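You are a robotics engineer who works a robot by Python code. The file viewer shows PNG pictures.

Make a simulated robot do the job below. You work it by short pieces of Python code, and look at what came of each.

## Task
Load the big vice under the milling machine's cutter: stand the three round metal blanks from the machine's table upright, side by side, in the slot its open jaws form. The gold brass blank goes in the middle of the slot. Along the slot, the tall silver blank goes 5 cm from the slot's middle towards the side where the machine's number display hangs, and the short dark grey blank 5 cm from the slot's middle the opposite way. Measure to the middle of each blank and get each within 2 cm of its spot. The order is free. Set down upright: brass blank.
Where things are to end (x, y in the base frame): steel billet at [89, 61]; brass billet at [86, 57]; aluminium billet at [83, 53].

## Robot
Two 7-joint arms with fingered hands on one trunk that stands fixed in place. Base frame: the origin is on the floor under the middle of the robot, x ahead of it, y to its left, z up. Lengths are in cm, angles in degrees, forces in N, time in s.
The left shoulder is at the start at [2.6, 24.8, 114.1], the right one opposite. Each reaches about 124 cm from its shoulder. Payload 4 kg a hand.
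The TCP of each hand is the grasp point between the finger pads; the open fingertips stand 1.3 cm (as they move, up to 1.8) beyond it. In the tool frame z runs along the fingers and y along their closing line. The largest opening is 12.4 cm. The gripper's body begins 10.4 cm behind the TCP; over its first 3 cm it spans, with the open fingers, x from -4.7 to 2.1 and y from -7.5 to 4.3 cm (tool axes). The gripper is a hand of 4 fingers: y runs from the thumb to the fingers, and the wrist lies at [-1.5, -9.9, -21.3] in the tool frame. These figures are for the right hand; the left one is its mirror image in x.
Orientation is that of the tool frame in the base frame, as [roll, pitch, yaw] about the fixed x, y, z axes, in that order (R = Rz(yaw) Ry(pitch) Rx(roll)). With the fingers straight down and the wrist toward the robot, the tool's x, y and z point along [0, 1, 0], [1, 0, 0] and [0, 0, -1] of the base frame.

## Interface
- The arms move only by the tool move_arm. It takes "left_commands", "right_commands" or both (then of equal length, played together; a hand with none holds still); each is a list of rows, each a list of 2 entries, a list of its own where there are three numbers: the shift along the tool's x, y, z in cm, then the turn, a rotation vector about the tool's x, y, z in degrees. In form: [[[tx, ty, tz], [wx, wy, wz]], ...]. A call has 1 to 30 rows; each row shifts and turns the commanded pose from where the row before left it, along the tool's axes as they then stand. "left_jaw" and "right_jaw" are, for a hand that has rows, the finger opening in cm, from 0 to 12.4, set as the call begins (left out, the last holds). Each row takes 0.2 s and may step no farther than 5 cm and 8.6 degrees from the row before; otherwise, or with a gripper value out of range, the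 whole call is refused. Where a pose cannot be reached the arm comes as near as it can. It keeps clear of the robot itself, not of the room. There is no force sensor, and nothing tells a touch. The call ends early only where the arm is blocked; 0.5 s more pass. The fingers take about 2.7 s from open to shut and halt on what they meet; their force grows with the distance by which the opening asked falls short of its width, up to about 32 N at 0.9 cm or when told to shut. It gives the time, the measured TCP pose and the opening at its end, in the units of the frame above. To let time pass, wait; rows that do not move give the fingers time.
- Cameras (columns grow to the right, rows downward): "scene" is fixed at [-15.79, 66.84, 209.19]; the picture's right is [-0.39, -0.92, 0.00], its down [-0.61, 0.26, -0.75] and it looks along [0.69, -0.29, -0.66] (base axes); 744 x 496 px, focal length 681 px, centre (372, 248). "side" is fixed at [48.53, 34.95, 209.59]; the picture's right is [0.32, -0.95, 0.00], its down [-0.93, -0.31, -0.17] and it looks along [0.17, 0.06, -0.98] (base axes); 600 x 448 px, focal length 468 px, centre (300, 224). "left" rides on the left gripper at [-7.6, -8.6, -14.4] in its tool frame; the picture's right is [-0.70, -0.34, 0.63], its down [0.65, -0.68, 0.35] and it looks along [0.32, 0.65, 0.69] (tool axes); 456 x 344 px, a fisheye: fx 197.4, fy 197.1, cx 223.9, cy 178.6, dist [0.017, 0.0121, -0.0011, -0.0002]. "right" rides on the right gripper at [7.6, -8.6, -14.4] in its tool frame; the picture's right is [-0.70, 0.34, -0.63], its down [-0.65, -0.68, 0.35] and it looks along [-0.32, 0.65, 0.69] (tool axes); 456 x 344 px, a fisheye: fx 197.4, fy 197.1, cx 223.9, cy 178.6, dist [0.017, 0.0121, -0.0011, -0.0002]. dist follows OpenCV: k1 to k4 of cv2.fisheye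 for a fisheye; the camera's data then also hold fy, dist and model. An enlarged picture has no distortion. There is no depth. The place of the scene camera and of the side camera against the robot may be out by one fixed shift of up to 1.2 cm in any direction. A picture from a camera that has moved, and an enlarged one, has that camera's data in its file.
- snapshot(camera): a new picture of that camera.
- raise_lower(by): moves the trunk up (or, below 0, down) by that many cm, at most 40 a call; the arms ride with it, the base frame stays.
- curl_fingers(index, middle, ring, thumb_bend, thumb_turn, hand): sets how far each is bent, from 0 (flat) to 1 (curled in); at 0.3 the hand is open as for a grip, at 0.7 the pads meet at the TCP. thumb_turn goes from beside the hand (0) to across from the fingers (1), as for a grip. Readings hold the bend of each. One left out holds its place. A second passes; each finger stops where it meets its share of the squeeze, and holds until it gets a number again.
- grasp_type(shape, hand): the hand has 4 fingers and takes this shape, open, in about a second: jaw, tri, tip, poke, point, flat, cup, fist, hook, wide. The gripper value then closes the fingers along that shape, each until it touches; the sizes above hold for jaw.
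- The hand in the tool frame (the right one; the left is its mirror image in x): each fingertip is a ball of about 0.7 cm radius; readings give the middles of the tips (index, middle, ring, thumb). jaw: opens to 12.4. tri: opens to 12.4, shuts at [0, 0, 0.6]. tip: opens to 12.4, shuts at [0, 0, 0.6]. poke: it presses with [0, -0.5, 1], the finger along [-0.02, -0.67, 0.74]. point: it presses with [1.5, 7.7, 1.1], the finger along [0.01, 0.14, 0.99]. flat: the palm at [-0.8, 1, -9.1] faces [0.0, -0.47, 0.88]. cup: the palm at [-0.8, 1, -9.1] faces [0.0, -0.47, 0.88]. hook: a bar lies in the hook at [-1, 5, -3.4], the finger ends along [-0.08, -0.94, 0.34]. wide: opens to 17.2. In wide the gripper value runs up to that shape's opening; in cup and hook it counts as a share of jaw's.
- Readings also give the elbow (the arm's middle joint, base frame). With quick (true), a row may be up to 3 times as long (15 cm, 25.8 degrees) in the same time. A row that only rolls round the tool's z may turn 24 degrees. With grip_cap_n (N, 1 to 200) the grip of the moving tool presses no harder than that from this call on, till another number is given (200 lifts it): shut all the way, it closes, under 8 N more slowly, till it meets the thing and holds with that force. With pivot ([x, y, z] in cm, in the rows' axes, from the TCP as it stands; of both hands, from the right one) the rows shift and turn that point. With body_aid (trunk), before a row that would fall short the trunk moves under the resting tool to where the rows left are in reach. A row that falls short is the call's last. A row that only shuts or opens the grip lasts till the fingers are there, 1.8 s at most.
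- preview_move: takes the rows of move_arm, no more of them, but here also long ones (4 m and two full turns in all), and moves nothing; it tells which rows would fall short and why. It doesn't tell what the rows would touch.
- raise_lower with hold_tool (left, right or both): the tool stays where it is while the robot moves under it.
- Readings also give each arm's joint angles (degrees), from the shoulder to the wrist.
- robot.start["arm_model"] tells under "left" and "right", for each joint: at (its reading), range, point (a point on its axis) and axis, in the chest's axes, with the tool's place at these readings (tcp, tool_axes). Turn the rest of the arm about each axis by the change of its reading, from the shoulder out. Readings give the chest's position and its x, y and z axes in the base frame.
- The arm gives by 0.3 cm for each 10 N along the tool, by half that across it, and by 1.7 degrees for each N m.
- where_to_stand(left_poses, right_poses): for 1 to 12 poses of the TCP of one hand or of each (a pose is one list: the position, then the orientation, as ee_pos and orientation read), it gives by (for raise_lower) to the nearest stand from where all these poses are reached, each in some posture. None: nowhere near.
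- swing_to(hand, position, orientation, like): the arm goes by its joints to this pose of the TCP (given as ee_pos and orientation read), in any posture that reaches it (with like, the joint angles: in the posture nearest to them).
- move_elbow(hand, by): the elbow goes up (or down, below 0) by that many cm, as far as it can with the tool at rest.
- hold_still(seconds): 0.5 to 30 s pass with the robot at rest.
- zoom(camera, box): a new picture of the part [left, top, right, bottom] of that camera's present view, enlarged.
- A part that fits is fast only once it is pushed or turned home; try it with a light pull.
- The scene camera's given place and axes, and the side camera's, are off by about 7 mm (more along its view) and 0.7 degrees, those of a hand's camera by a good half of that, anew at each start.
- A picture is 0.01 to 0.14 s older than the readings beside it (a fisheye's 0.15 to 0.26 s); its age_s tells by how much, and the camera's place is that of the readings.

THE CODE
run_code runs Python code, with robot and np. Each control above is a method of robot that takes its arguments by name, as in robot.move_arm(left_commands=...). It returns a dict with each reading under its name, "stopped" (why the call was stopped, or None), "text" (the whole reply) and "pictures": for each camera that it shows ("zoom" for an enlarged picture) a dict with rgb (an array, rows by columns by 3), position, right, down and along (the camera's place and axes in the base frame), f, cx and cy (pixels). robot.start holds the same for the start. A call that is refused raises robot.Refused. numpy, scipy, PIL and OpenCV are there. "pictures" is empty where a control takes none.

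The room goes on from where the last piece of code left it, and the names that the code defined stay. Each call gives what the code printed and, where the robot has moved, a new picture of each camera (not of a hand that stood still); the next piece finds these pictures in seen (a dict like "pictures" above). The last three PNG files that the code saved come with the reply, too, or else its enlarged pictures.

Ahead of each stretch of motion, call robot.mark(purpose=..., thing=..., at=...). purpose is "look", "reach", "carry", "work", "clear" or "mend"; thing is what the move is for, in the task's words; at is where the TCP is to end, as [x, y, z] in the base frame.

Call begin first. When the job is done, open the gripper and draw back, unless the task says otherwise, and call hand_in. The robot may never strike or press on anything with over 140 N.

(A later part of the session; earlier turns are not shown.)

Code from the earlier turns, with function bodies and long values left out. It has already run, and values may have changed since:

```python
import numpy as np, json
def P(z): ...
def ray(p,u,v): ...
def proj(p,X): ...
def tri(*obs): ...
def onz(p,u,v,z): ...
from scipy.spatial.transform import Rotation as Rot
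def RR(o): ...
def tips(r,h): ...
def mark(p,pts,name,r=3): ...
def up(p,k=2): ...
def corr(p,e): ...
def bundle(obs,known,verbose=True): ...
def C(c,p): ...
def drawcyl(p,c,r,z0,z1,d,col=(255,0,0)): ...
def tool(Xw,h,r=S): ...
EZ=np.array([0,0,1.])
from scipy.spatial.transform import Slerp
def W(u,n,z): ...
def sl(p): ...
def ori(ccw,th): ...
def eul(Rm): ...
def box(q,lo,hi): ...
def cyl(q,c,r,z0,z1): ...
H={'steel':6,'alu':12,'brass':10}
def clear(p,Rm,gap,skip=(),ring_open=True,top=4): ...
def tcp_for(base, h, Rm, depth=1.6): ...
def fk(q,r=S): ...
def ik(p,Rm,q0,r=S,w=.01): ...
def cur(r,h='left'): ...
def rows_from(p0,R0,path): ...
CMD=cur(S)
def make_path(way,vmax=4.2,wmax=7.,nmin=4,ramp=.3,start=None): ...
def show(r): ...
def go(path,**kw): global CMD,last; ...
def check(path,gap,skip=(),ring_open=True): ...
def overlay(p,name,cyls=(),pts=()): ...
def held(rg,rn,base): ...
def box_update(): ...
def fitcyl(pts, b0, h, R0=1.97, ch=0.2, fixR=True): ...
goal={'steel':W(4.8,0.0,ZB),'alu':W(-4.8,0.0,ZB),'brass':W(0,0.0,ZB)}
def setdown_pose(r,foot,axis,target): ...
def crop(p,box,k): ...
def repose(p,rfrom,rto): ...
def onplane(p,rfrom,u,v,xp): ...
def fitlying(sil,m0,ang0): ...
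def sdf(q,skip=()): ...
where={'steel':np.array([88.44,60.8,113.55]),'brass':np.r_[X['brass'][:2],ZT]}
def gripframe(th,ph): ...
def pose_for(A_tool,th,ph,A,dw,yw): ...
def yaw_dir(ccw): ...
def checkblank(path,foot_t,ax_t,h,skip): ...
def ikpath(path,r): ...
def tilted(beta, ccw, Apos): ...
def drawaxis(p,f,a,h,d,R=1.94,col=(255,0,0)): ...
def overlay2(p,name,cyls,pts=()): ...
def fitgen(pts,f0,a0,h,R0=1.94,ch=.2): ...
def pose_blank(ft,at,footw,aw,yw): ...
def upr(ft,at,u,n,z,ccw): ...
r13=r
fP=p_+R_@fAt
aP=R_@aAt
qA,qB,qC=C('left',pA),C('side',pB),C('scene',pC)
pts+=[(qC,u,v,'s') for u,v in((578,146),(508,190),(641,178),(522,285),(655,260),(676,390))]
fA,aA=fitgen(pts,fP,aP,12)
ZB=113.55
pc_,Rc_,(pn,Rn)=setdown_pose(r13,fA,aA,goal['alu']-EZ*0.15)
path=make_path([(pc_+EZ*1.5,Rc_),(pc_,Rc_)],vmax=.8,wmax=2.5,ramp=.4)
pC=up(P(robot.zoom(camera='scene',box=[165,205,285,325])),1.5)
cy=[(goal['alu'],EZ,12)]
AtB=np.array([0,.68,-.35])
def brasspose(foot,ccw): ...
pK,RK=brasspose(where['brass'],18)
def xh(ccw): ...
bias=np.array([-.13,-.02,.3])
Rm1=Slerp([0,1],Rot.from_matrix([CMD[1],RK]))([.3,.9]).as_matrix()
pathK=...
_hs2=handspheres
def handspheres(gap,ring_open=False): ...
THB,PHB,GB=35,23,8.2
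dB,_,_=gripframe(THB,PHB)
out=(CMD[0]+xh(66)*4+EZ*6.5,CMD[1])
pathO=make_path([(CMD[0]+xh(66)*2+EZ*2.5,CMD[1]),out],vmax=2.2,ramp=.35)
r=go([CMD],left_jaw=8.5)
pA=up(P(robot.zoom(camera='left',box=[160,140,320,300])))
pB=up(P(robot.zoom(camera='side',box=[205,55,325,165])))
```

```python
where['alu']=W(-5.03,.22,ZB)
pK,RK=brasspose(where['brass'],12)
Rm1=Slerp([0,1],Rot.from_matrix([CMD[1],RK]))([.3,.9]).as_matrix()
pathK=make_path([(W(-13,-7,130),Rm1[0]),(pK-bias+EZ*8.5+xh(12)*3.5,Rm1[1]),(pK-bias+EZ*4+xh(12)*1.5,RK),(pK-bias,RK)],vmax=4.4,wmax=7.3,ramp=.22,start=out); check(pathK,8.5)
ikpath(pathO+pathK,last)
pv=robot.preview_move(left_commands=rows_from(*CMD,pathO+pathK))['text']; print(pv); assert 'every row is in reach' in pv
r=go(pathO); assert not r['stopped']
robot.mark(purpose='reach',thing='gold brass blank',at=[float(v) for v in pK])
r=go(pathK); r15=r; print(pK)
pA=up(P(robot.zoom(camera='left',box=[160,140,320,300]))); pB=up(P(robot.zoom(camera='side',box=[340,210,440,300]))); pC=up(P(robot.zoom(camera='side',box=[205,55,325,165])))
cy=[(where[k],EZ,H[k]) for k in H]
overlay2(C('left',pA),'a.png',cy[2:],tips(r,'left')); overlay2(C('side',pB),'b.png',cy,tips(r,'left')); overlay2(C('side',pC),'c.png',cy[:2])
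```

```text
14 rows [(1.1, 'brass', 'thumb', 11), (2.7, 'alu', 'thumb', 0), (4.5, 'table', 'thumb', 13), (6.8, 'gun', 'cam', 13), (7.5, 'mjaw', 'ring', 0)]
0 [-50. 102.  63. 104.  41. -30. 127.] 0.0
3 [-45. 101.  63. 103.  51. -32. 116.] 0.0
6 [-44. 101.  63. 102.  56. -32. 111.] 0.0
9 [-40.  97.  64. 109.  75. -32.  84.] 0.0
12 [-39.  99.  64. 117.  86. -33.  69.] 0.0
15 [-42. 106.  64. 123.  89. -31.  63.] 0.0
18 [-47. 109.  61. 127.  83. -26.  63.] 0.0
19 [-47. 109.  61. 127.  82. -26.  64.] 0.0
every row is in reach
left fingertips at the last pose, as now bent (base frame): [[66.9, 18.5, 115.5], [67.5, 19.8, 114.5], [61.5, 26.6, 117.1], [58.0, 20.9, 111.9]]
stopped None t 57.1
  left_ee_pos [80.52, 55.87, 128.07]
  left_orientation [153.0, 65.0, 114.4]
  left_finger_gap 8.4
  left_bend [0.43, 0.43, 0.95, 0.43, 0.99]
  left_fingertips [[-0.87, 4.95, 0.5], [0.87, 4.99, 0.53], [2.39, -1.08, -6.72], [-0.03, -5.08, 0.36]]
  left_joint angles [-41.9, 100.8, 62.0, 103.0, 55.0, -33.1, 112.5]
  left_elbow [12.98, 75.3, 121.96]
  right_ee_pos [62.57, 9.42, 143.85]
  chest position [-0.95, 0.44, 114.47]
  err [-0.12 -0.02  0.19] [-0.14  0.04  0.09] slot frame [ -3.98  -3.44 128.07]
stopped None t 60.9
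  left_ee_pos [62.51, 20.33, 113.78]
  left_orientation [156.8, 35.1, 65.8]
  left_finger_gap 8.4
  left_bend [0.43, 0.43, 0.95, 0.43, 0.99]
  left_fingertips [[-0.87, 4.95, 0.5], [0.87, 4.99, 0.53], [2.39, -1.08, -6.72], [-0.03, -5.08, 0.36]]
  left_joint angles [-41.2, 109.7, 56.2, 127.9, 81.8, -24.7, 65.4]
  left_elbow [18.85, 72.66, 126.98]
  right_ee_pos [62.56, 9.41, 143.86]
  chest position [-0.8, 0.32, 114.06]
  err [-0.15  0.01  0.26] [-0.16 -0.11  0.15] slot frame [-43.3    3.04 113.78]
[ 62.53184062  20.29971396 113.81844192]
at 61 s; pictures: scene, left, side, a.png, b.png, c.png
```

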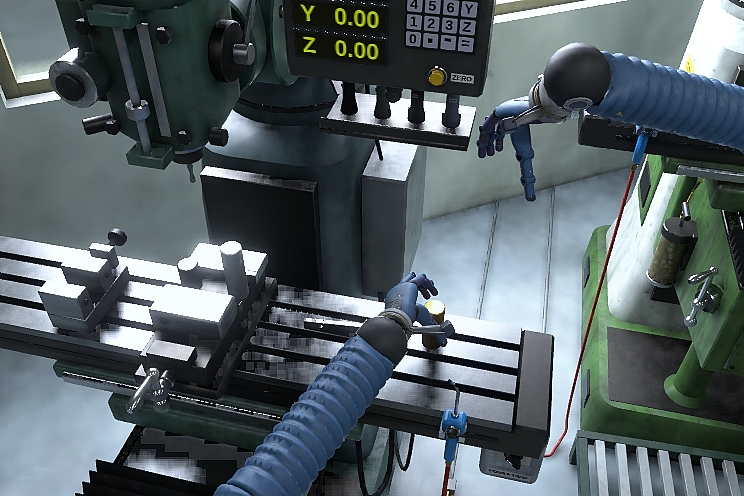

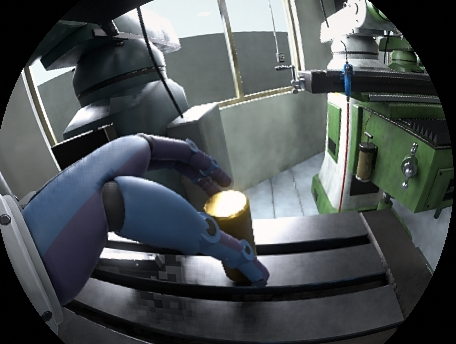

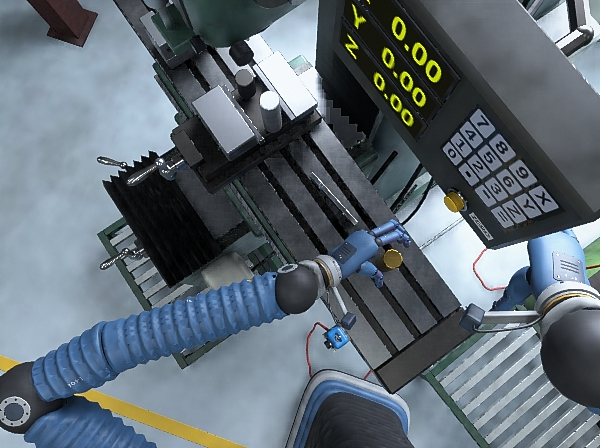

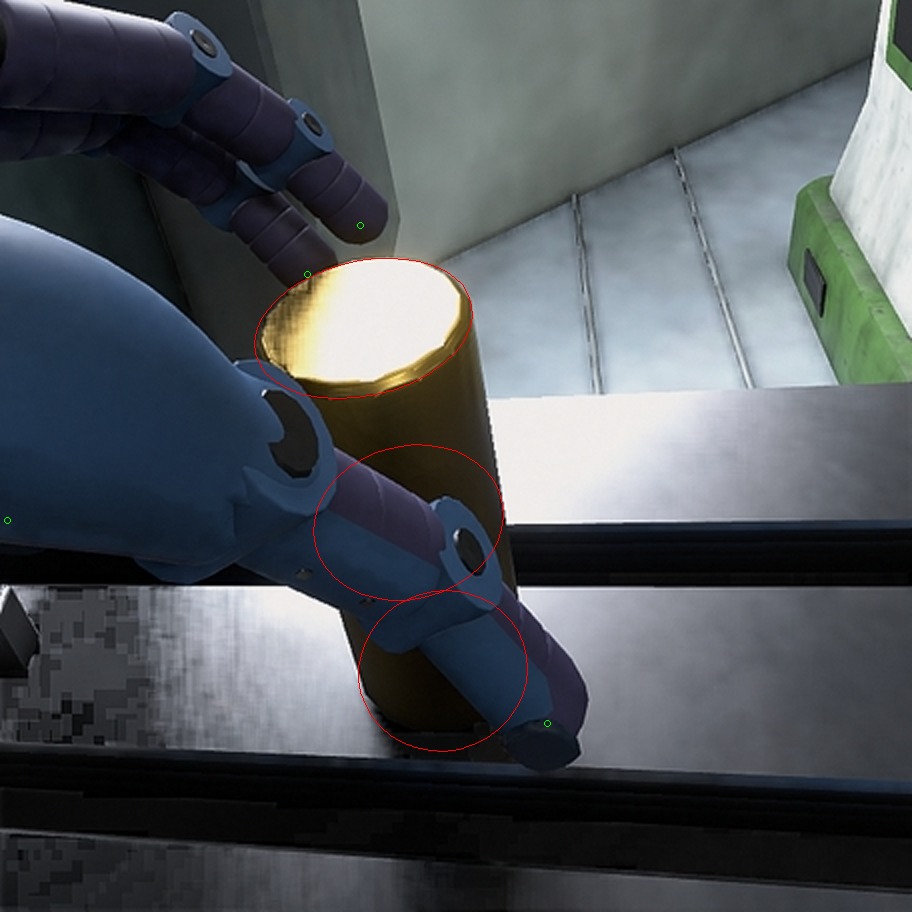

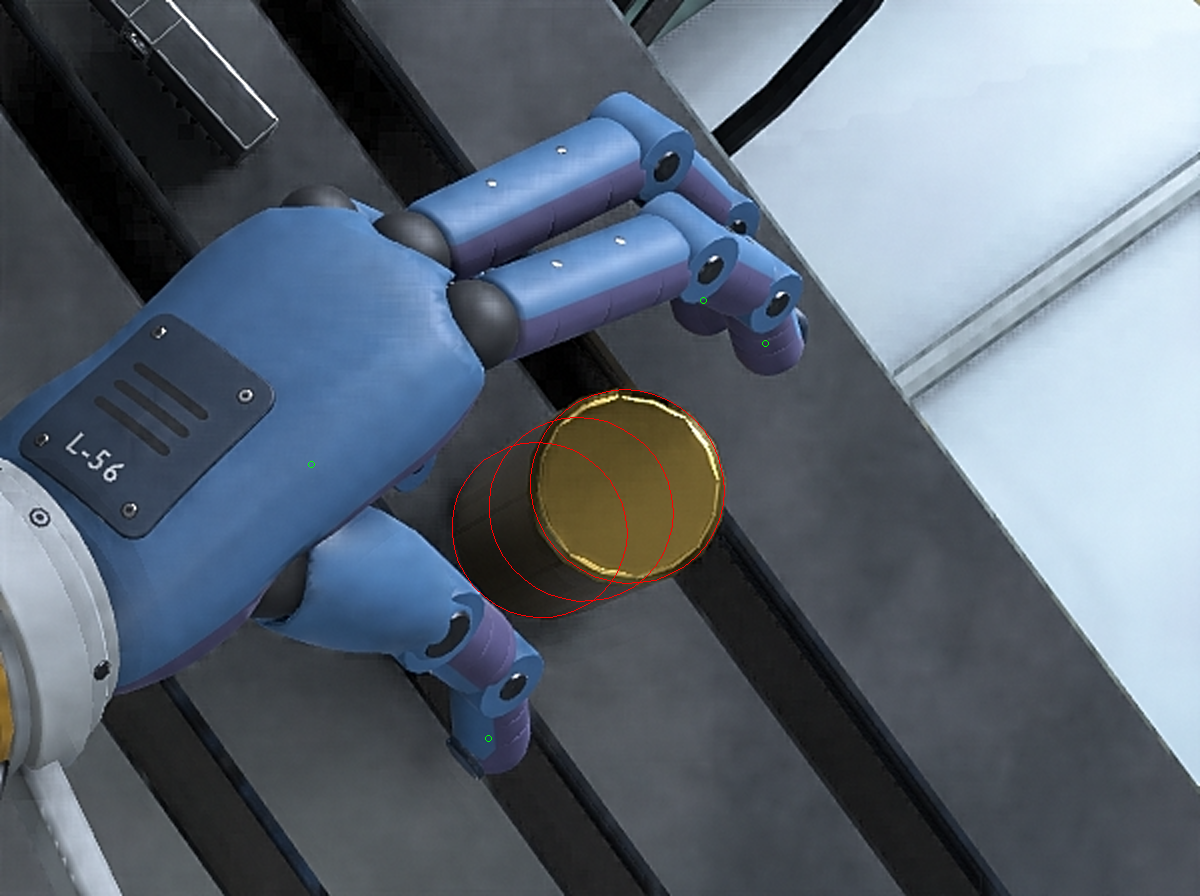

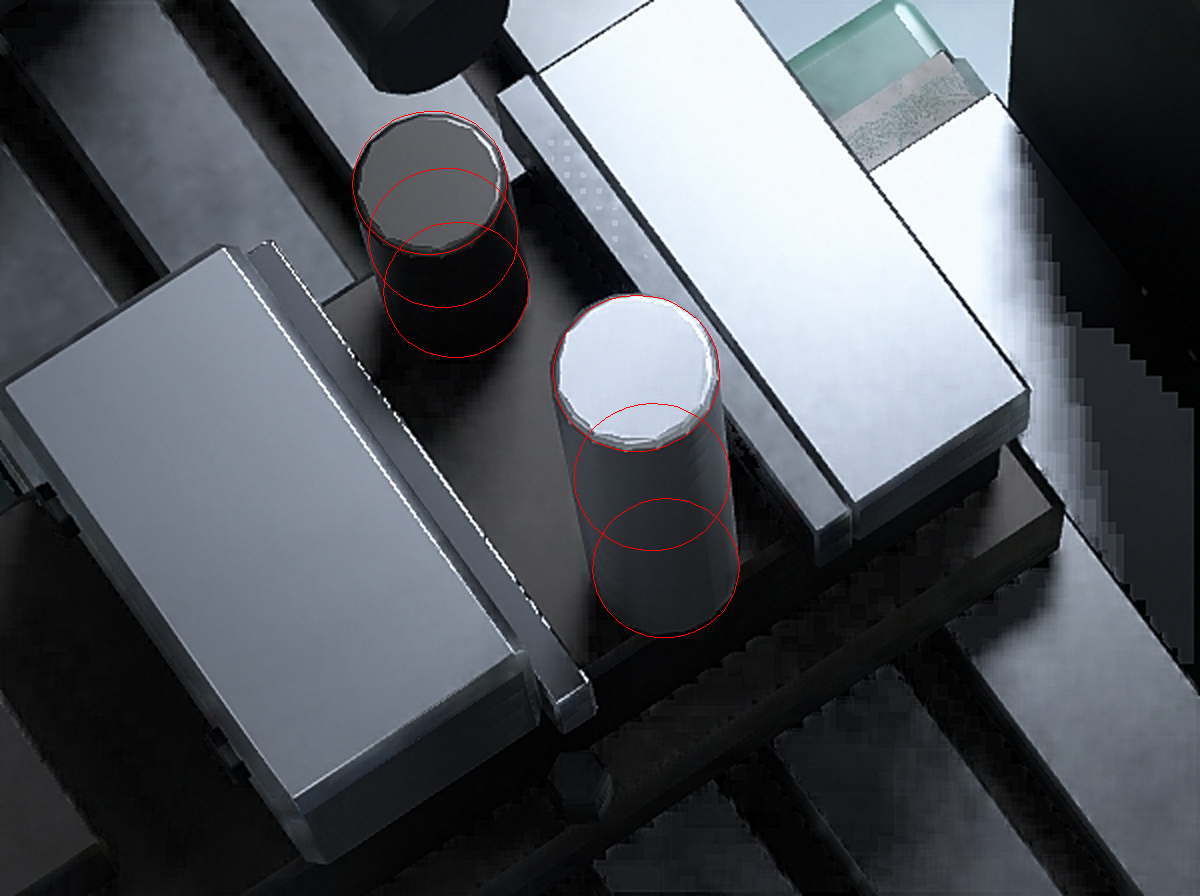

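```python
r=go([CMD],left_jaw=0.0); r16=r
pA=up(P(robot.zoom(camera='left',box=[160,140,320,300]))); pB=up(P(robot.zoom(camera='side',box=[340,210,440,300]))); pC=up(P(robot.zoom(camera='scene',box=[385,265,485,360])),1.5)
overlay2(C('left',pA),'a.png',cy[2:],tips(r,'left')); overlay2(C('side',pB),'b.png',cy,tips(r,'left')); overlay2(C('scene',pC),'c.png',cy,tips(r,'left'))
print(tips(r,'left').round(2),np.linalg.norm((tips(r,'left')-where['brass'])[:,:2],axis=1).round(2))
```

```text
stopped None t 62.8
  left_ee_pos [62.49, 20.35, 113.77]
  left_orientation [156.6, 35.1, 65.7]
  left_finger_gap 4.24
  left_bend [0.55, 0.56, 0.96, 0.57, 1.0]
  left_fingertips [[-0.86, 3.04, 0.51], [0.88, 3.01, 0.52], [2.37, -1.02, -7.03], [0.01, -2.38, 0.72]]
  left_joint angles [-41.2, 109.6, 56.2, 128.0, 81.6, -24.7, 65.5]
  left_elbow [18.45, 72.77, 126.57]
  right_ee_pos [62.56, 9.43, 143.86]
  chest position [-0.8, 0.32, 114.06]
  err [-0.17  0.03  0.25] [-0.23 -0.26  0.17] slot frame [-43.29   3.01 113.77]
[[ 65.1   18.86 114.87]
 [ 65.66  20.16 113.85]
 [ 61.32  26.82 117.35]
 [ 60.38  20.3  112.45]] [2.51 2.56 6.66 2.74]
at 63 s; pictures: scene, left, side, a.png, b.png, c.png
```

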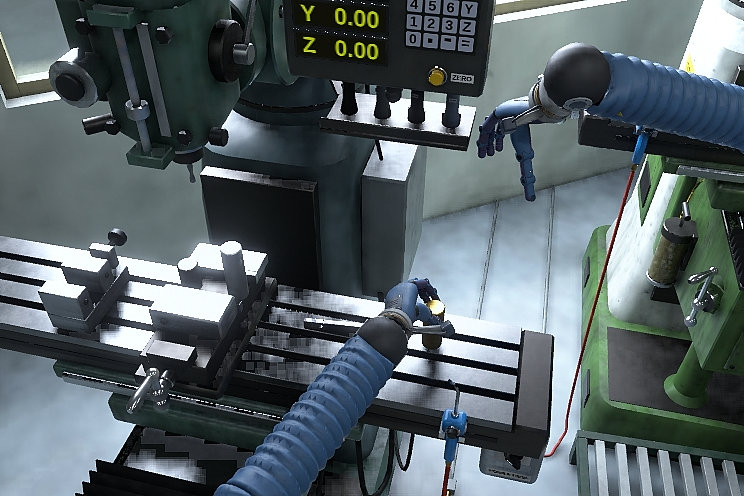

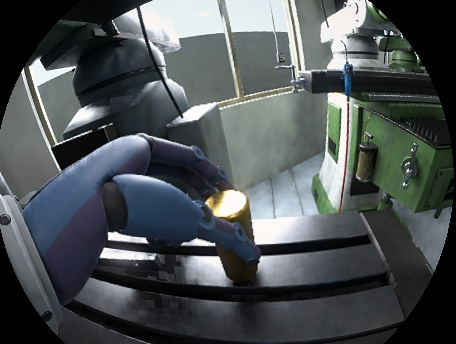

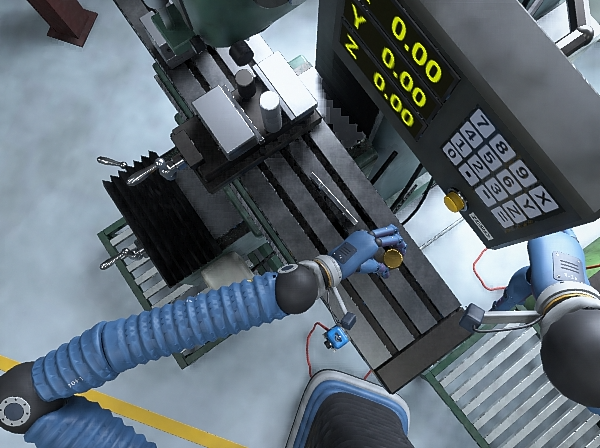

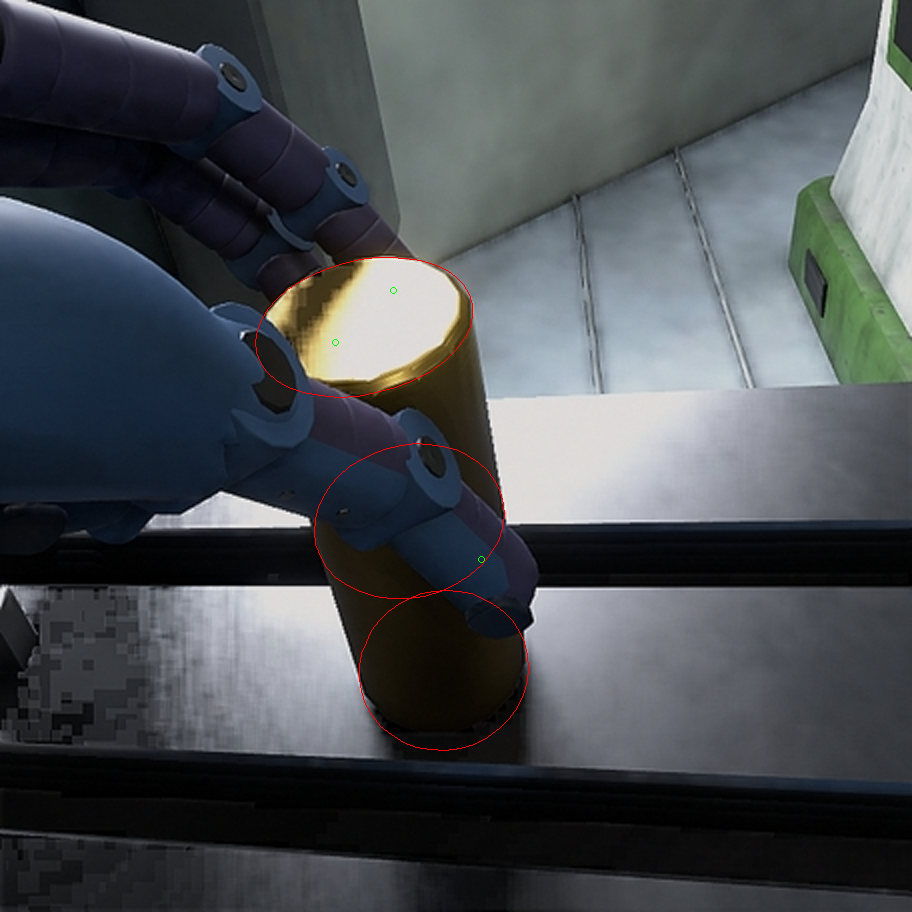

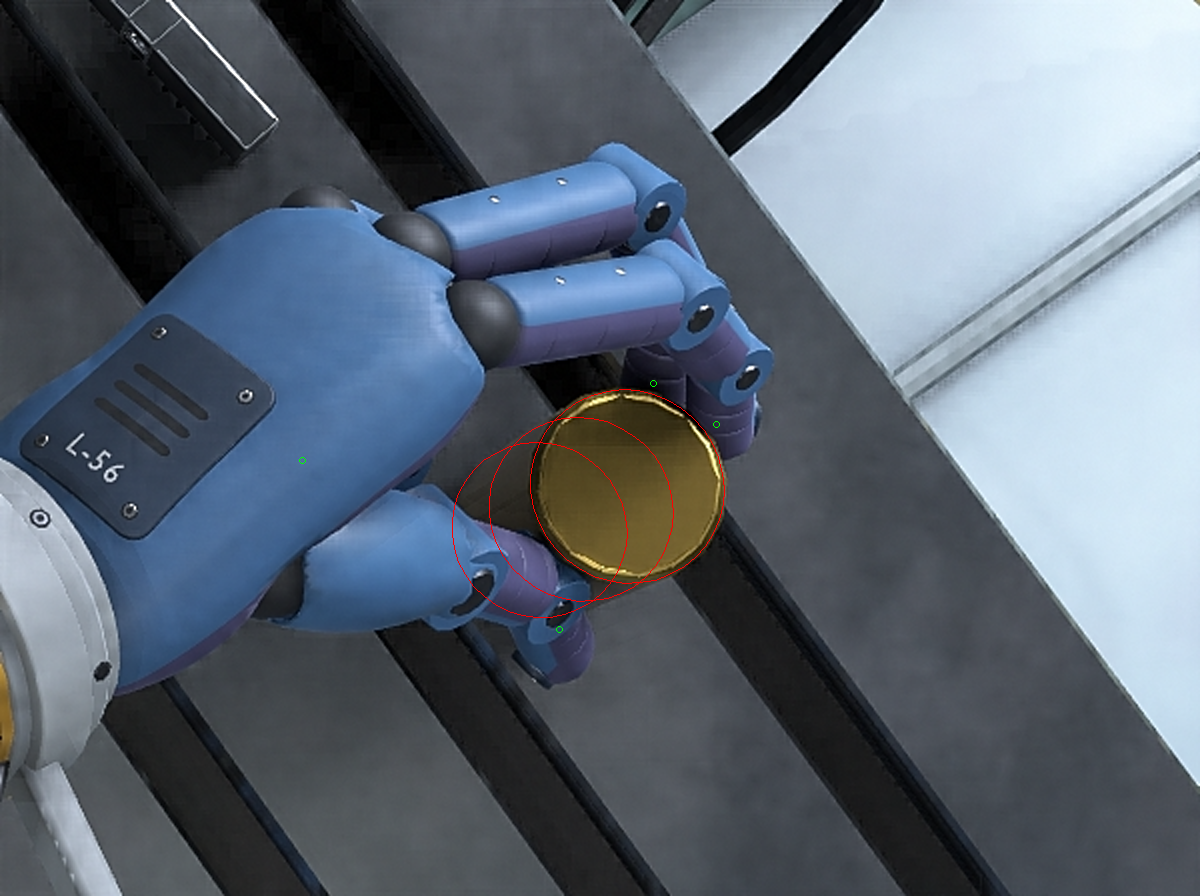

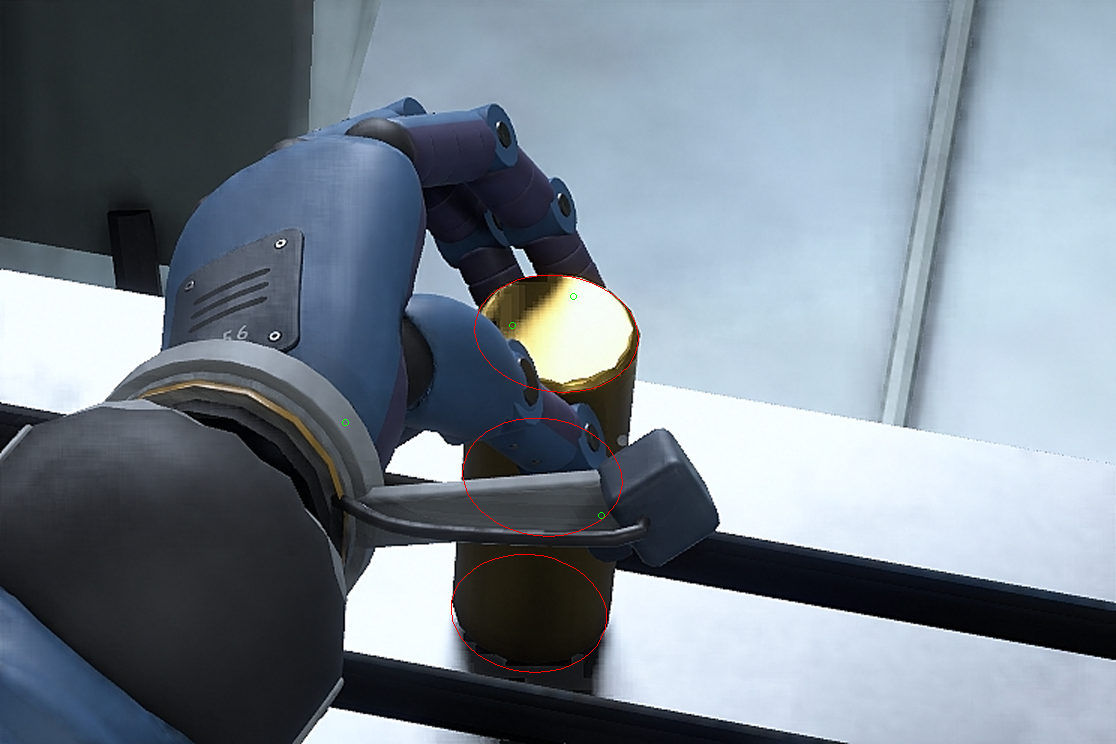

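```python
robot.mark(purpose='carry',thing='gold brass blank',at=[float(v) for v in brasspose(W(0,.1,ZB),3)[0]])
r=go(make_path([(CMD[0]+EZ*1.6,RK)],vmax=.6,ramp=.4)); r17=r
fB=held(r16,r17,where['brass'])
pA=up(P(robot.zoom(camera='left',box=[160,140,320,300]))); pB=up(P(robot.zoom(camera='side',box=[340,210,440,300]))); pC=up(P(robot.zoom(camera='scene',box=[385,265,485,360])),1.5)
cy=[(fB,EZ,10)]
overlay2(C('left',pA),'a.png',cy,tips(r,'left')); overlay2(C('side',pB),'b.png',cy,tips(r,'left')); overlay2(C('scene',pC),'c.png',cy,tips(r,'left'))
```

```text
stopped None t 64.3
  left_ee_pos [62.7, 20.36, 115.27]
  left_orientation [157.1, 35.1, 66.1]
  left_finger_gap 4.03
  left_bend [0.55, 0.55, 1.0, 0.58, 1.0]
  left_fingertips [[-0.86, 3.04, 0.51], [0.88, 3.01, 0.52], [2.39, -0.62, -7.95], [0.07, -2.11, 0.84]]
  left_joint angles [-39.7, 110.0, 56.4, 127.4, 84.9, -25.7, 63.8]
  left_elbow [18.53, 72.59, 127.32]
  right_ee_pos [62.74, 9.35, 143.69]
  chest position [-0.75, 0.28, 114.05]
  err [0.04 0.04 0.15] [-0.06  0.12  0.28] slot frame [-43.16   3.18 115.27]
at 64 s; pictures: scene, left, side, a.png, b.png, c.png
```

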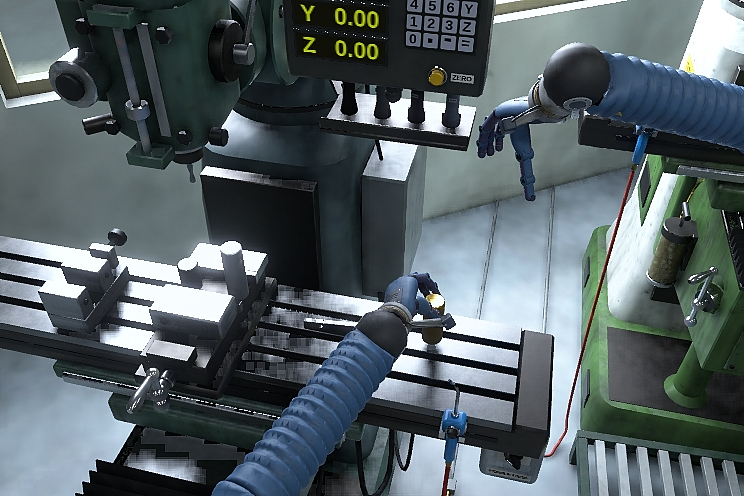

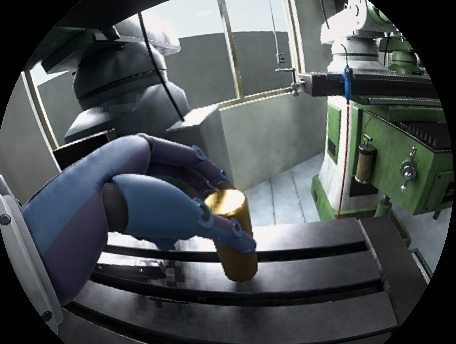

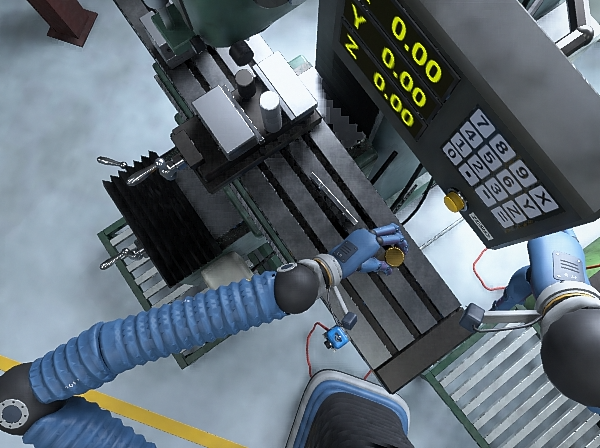

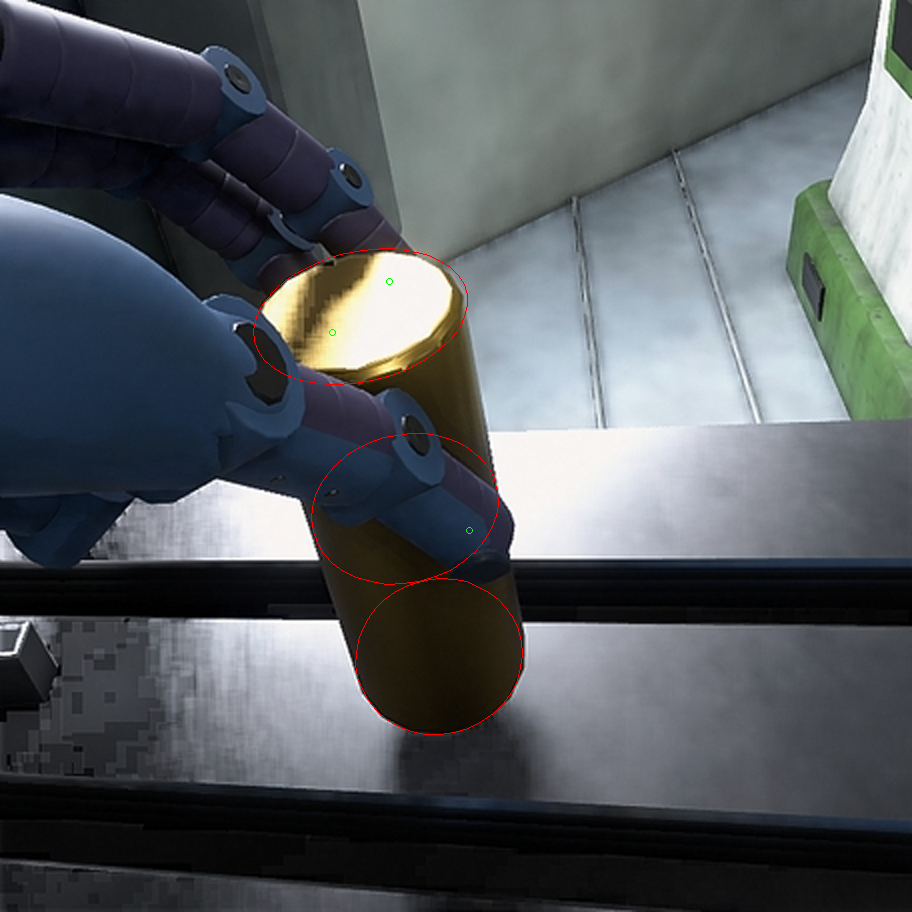

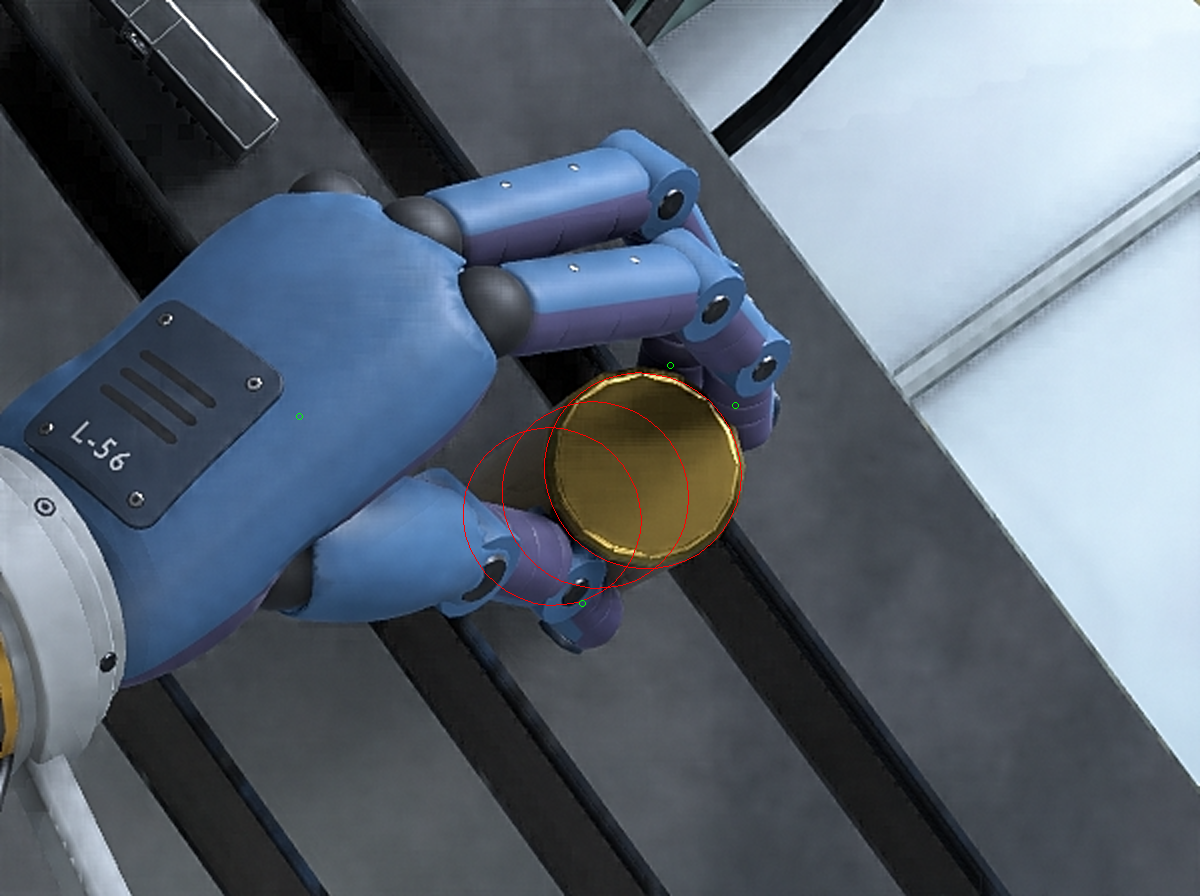

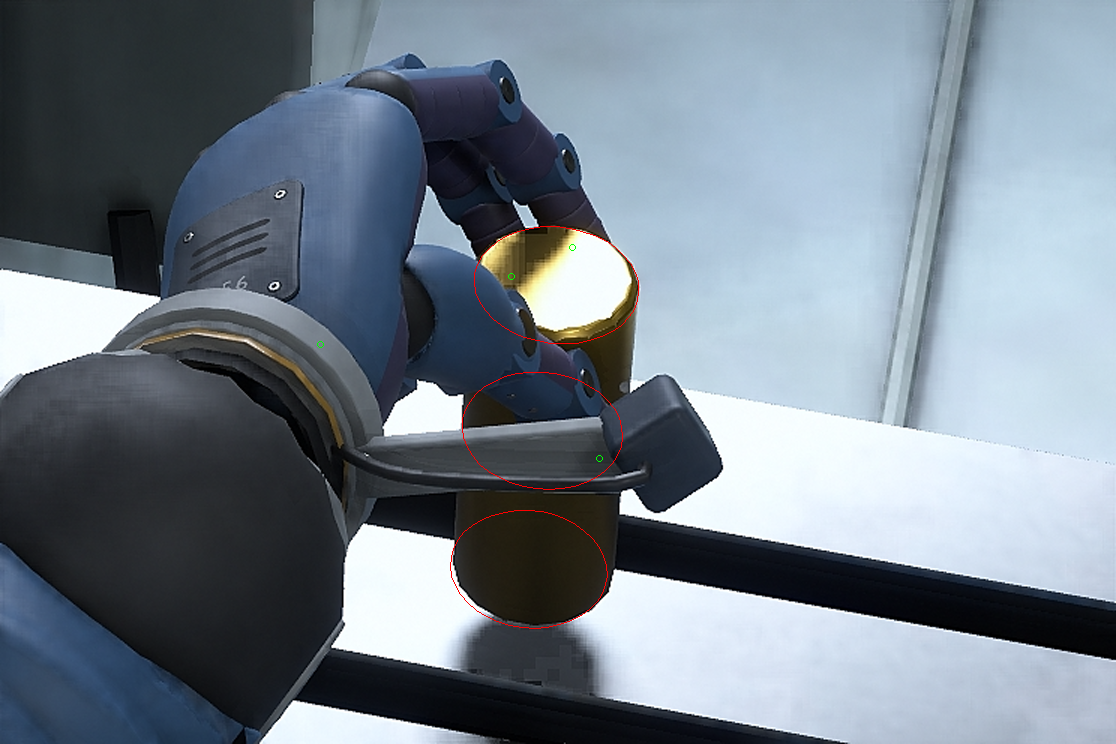

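```python
qA,qB,qC=C('left',pA),C('side',pB),C('scene',pC)
pts=[(qA,u,v,'s') for u,v in((475,365),(492,460),(520,615),(521,675),(490,716),(435,734),(385,720),(358,685),(335,610),(308,520),(460,288),(390,250),(300,275))]
pts+=[(qB,u,v,'s') for u,v in((645,368),(744,465),(650,570),(555,408),(500,434),(620,590))]+[(qB,u,v,'r') for u,v in((645,377),(736,465),(648,557),(557,465))]
pts+=[(qC,u,v,'s') for u,v in((555,226),(637,280),(634,345),(617,520),(610,585),(575,617),(535,625),(485,612),(455,560),(462,402))]
fB,aB=fitgen(pts,fB,EZ,10)
p_,R_=cur(r17); fBt=R_.T@(fB-p_); aBt=R_.T@aB
bias=np.array([-.1,0,.22])
def ub(u,n,z,ccw): p,Rm=upr(fBt,aBt,u,n,z,ccw); return p-bias,Rm
way=[ub(-42,2.5,116,12),ub(-28,-3.5,120.2,11),ub(-12,-9,120.4,8),ub(1.2,-9,120.4,5),ub(.9,-3,120.3,3),ub(.25,.1,120.1,3)]
pathB=make_path(way,vmax=3.0,ramp=.2)
check(pathB,4.2,['brass']); checkblank(pathB,fBt,aBt,10,['brass']); ikpath(pathB,last)
print([sl(p+Rm@fBt).round(1).tolist() for p,Rm in pathB])
print(robot.preview_move(left_commands=rows_from(*CMD,pathB+[ub(0,.1,ZB,3)]))['text'])
```

```text
foot [ 63.09  20.52 107.67] [-42.81   3.4  107.67] axis [ 0.032 -0.01   0.999] tilt u,n [0.6 1.8] res [-0.03 -0.    0.05  0.03 -0.   -0.01  0.01  0.01  0.01  0.01 -0.04  0.01
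 -0.03  0.02  0.03 -0.07 -0.01  0.22  0.03  0.01  0.03  0.08  0.04  0.06
  0.02  0.04  0.06  0.07 -0.   -0.    0.   -0.07  0.05]
25 rows [(1.6, 'alu', 'thumbtip', 24), (3.5, 'cutter', 'index', 23), (6.5, 'mjaw', 'thumbtip', 21), (6.7, 'steel', 'thumbtip', 23), (6.8, 'table', 'thumbtip', 0)]
blank [(0.5, 'steel', 22), (1.4, 'mjaw', 20), (1.5, 'alu', 24), (1.5, 'table', 0), (3.7, 'mplate', 21), (3.8, 'fixed', 24)]
0 [-40. 110.  56. 127.  86. -25.  62.] 0.0
3 [-38. 109.  59. 125.  95. -28.  54.] 0.0
6 [-38. 105.  64. 118. 112. -35.  36.] 0.0
9 [-40. 102.  67. 109. 124. -42.  19.] 0.0
12 [-43. 102.  69.  98. 134. -49.   5.] 0.0
15 [-46. 104.  70.  84. 142. -57.  -8.] 0.0
18 [-52. 111.  72.  66. 150. -66. -20.] 0.0
21 [-58. 120.  73.  53. 155. -69. -25.] 0.0
24 [-58. 122.  74.  52. 156. -68. -25.] 0.0
[[-42.8, 3.4, 107.6], [-42.8, 3.3, 108.2], [-42.5, 3.1, 109.7], [-41.8, 2.7, 111.9], [-40.3, 2.0, 114.3], [-38.3, 1.1, 116.3], [-35.9, -0.0, 117.6], [-33.2, -1.2, 118.4], [-30.5, -2.3, 119.0], [-27.7, -3.3, 119.5], [-25.0, -4.4, 119.8], [-22.2, -5.4, 120.0], [-19.3, -6.4, 120.1], [-16.5, -7.2, 120.1], [-13.6, -8.0, 120.1], [-10.7, -8.5, 120.2], [-7.7, -8.8, 120.2], [-4.7, -8.9, 120.2], [-1.7, -8.6, 120.2], [0.8, -7.2, 120.2], [1.0, -4.3, 120.1], [0.7, -2.0, 120.0], [0.5, -0.5, 119.9], [0.3, 0.1, 119.9], [0.3, 0.2, 119.9]]
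every row is in reach
left fingertips at the last pose, as now bent (base frame): [[87.3, 55.1, 122.4], [88.2, 56.3, 121.4], [85.3, 64.1, 125.6], [83.3, 57.2, 119.8]]
at 64 s; pictures: scene, side
```

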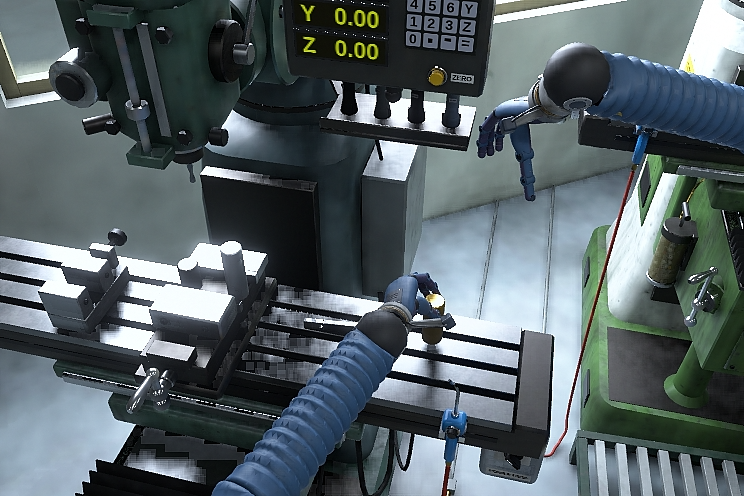

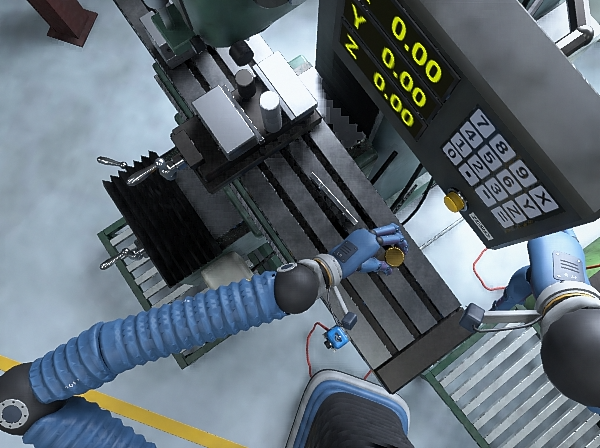

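```python
way=[ub(-42,2.5,116.3,12),ub(-28,-3.5,120.7,11),ub(-12,-9,120.9,8),ub(1.1,-9,120.9,5),ub(.8,-3,120.8,3),ub(.15,.05,120.5,3)]
pathB=make_path(way,vmax=2.9,ramp=.22)
check(pathB,4.2,['brass']); checkblank(pathB,fBt,aBt,10,['brass'])
robot.mark(purpose='carry',thing='gold brass blank',at=[float(v) for v in upr(fBt,aBt,0,.1,ZB,3)[0]])
r=go(pathB); r18=r
p_,R_=cur(r); fP=p_+R_@fBt; aP=R_@aBt; print(sl(fP),aP)
pA=up(P(robot.zoom(camera='left',box=[170,150,350,330]))); pB=up(P(robot.zoom(camera='side',box=[200,35,320,145]))); pC=up(P(robot.zoom(camera='scene',box=[160,205,280,325])),1.5)
cy=[(fP,aP,10),(where['steel'],EZ,6),(where['alu'],EZ,12)]
overlay2(C('left',pA),'a.png',cy,tips(r,'left')); overlay2(C('side',pB),'b.png',cy,tips(r,'left')); overlay2(C('scene',pC),'c.png',cy,tips(r,'left'))
```

```text
27 rows [(1.7, 'alu', 'thumbtip', 25), (3.2, 'cutter', 'index', 25), (6.6, 'nose', 'palm', 26), (6.8, 'table', 'thumbtip', 0), (7.0, 'mjaw', 'thumbtip', 23)]
blank [(0.9, 'steel', 26), (1.4, 'alu', 26), (1.4, 'table', 0), (1.8, 'mjaw', 22), (4.1, 'mplate', 23), (4.2, 'fixed', 26)]
stopped None t 70.9
  left_ee_pos [85.1, 57.2, 128.33]
  left_orientation [154.6, 34.5, 54.3]
  left_finger_gap 3.88
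  left_bend [0.55, 0.55, 1.0, 0.58, 1.0]
  left_fingertips [[-0.79, 2.99, 0.57], [0.99, 2.98, 0.63], [2.39, -0.62, -7.95], [0.16, -2.08, 0.88]]
  left_joint angles [-57.6, 121.6, 74.5, 54.2, 154.0, -67.9, -23.9]
  left_elbow [29.58, 67.42, 127.54]
  right_ee_pos [62.7, 9.36, 143.7]
  chest position [-0.83, 0.47, 114.28]
  err [-0.15  0.02  0.47] [ 0.21 -0.34  0.07] slot frame [ -0.2   -0.53 128.33]
[1.89203455e-01 1.75123204e-02 1.20752727e+02] [-0.00586421 -0.00365126  0.99997614]
at 71 s; pictures: scene, left, side, a.png, b.png, c.png
```

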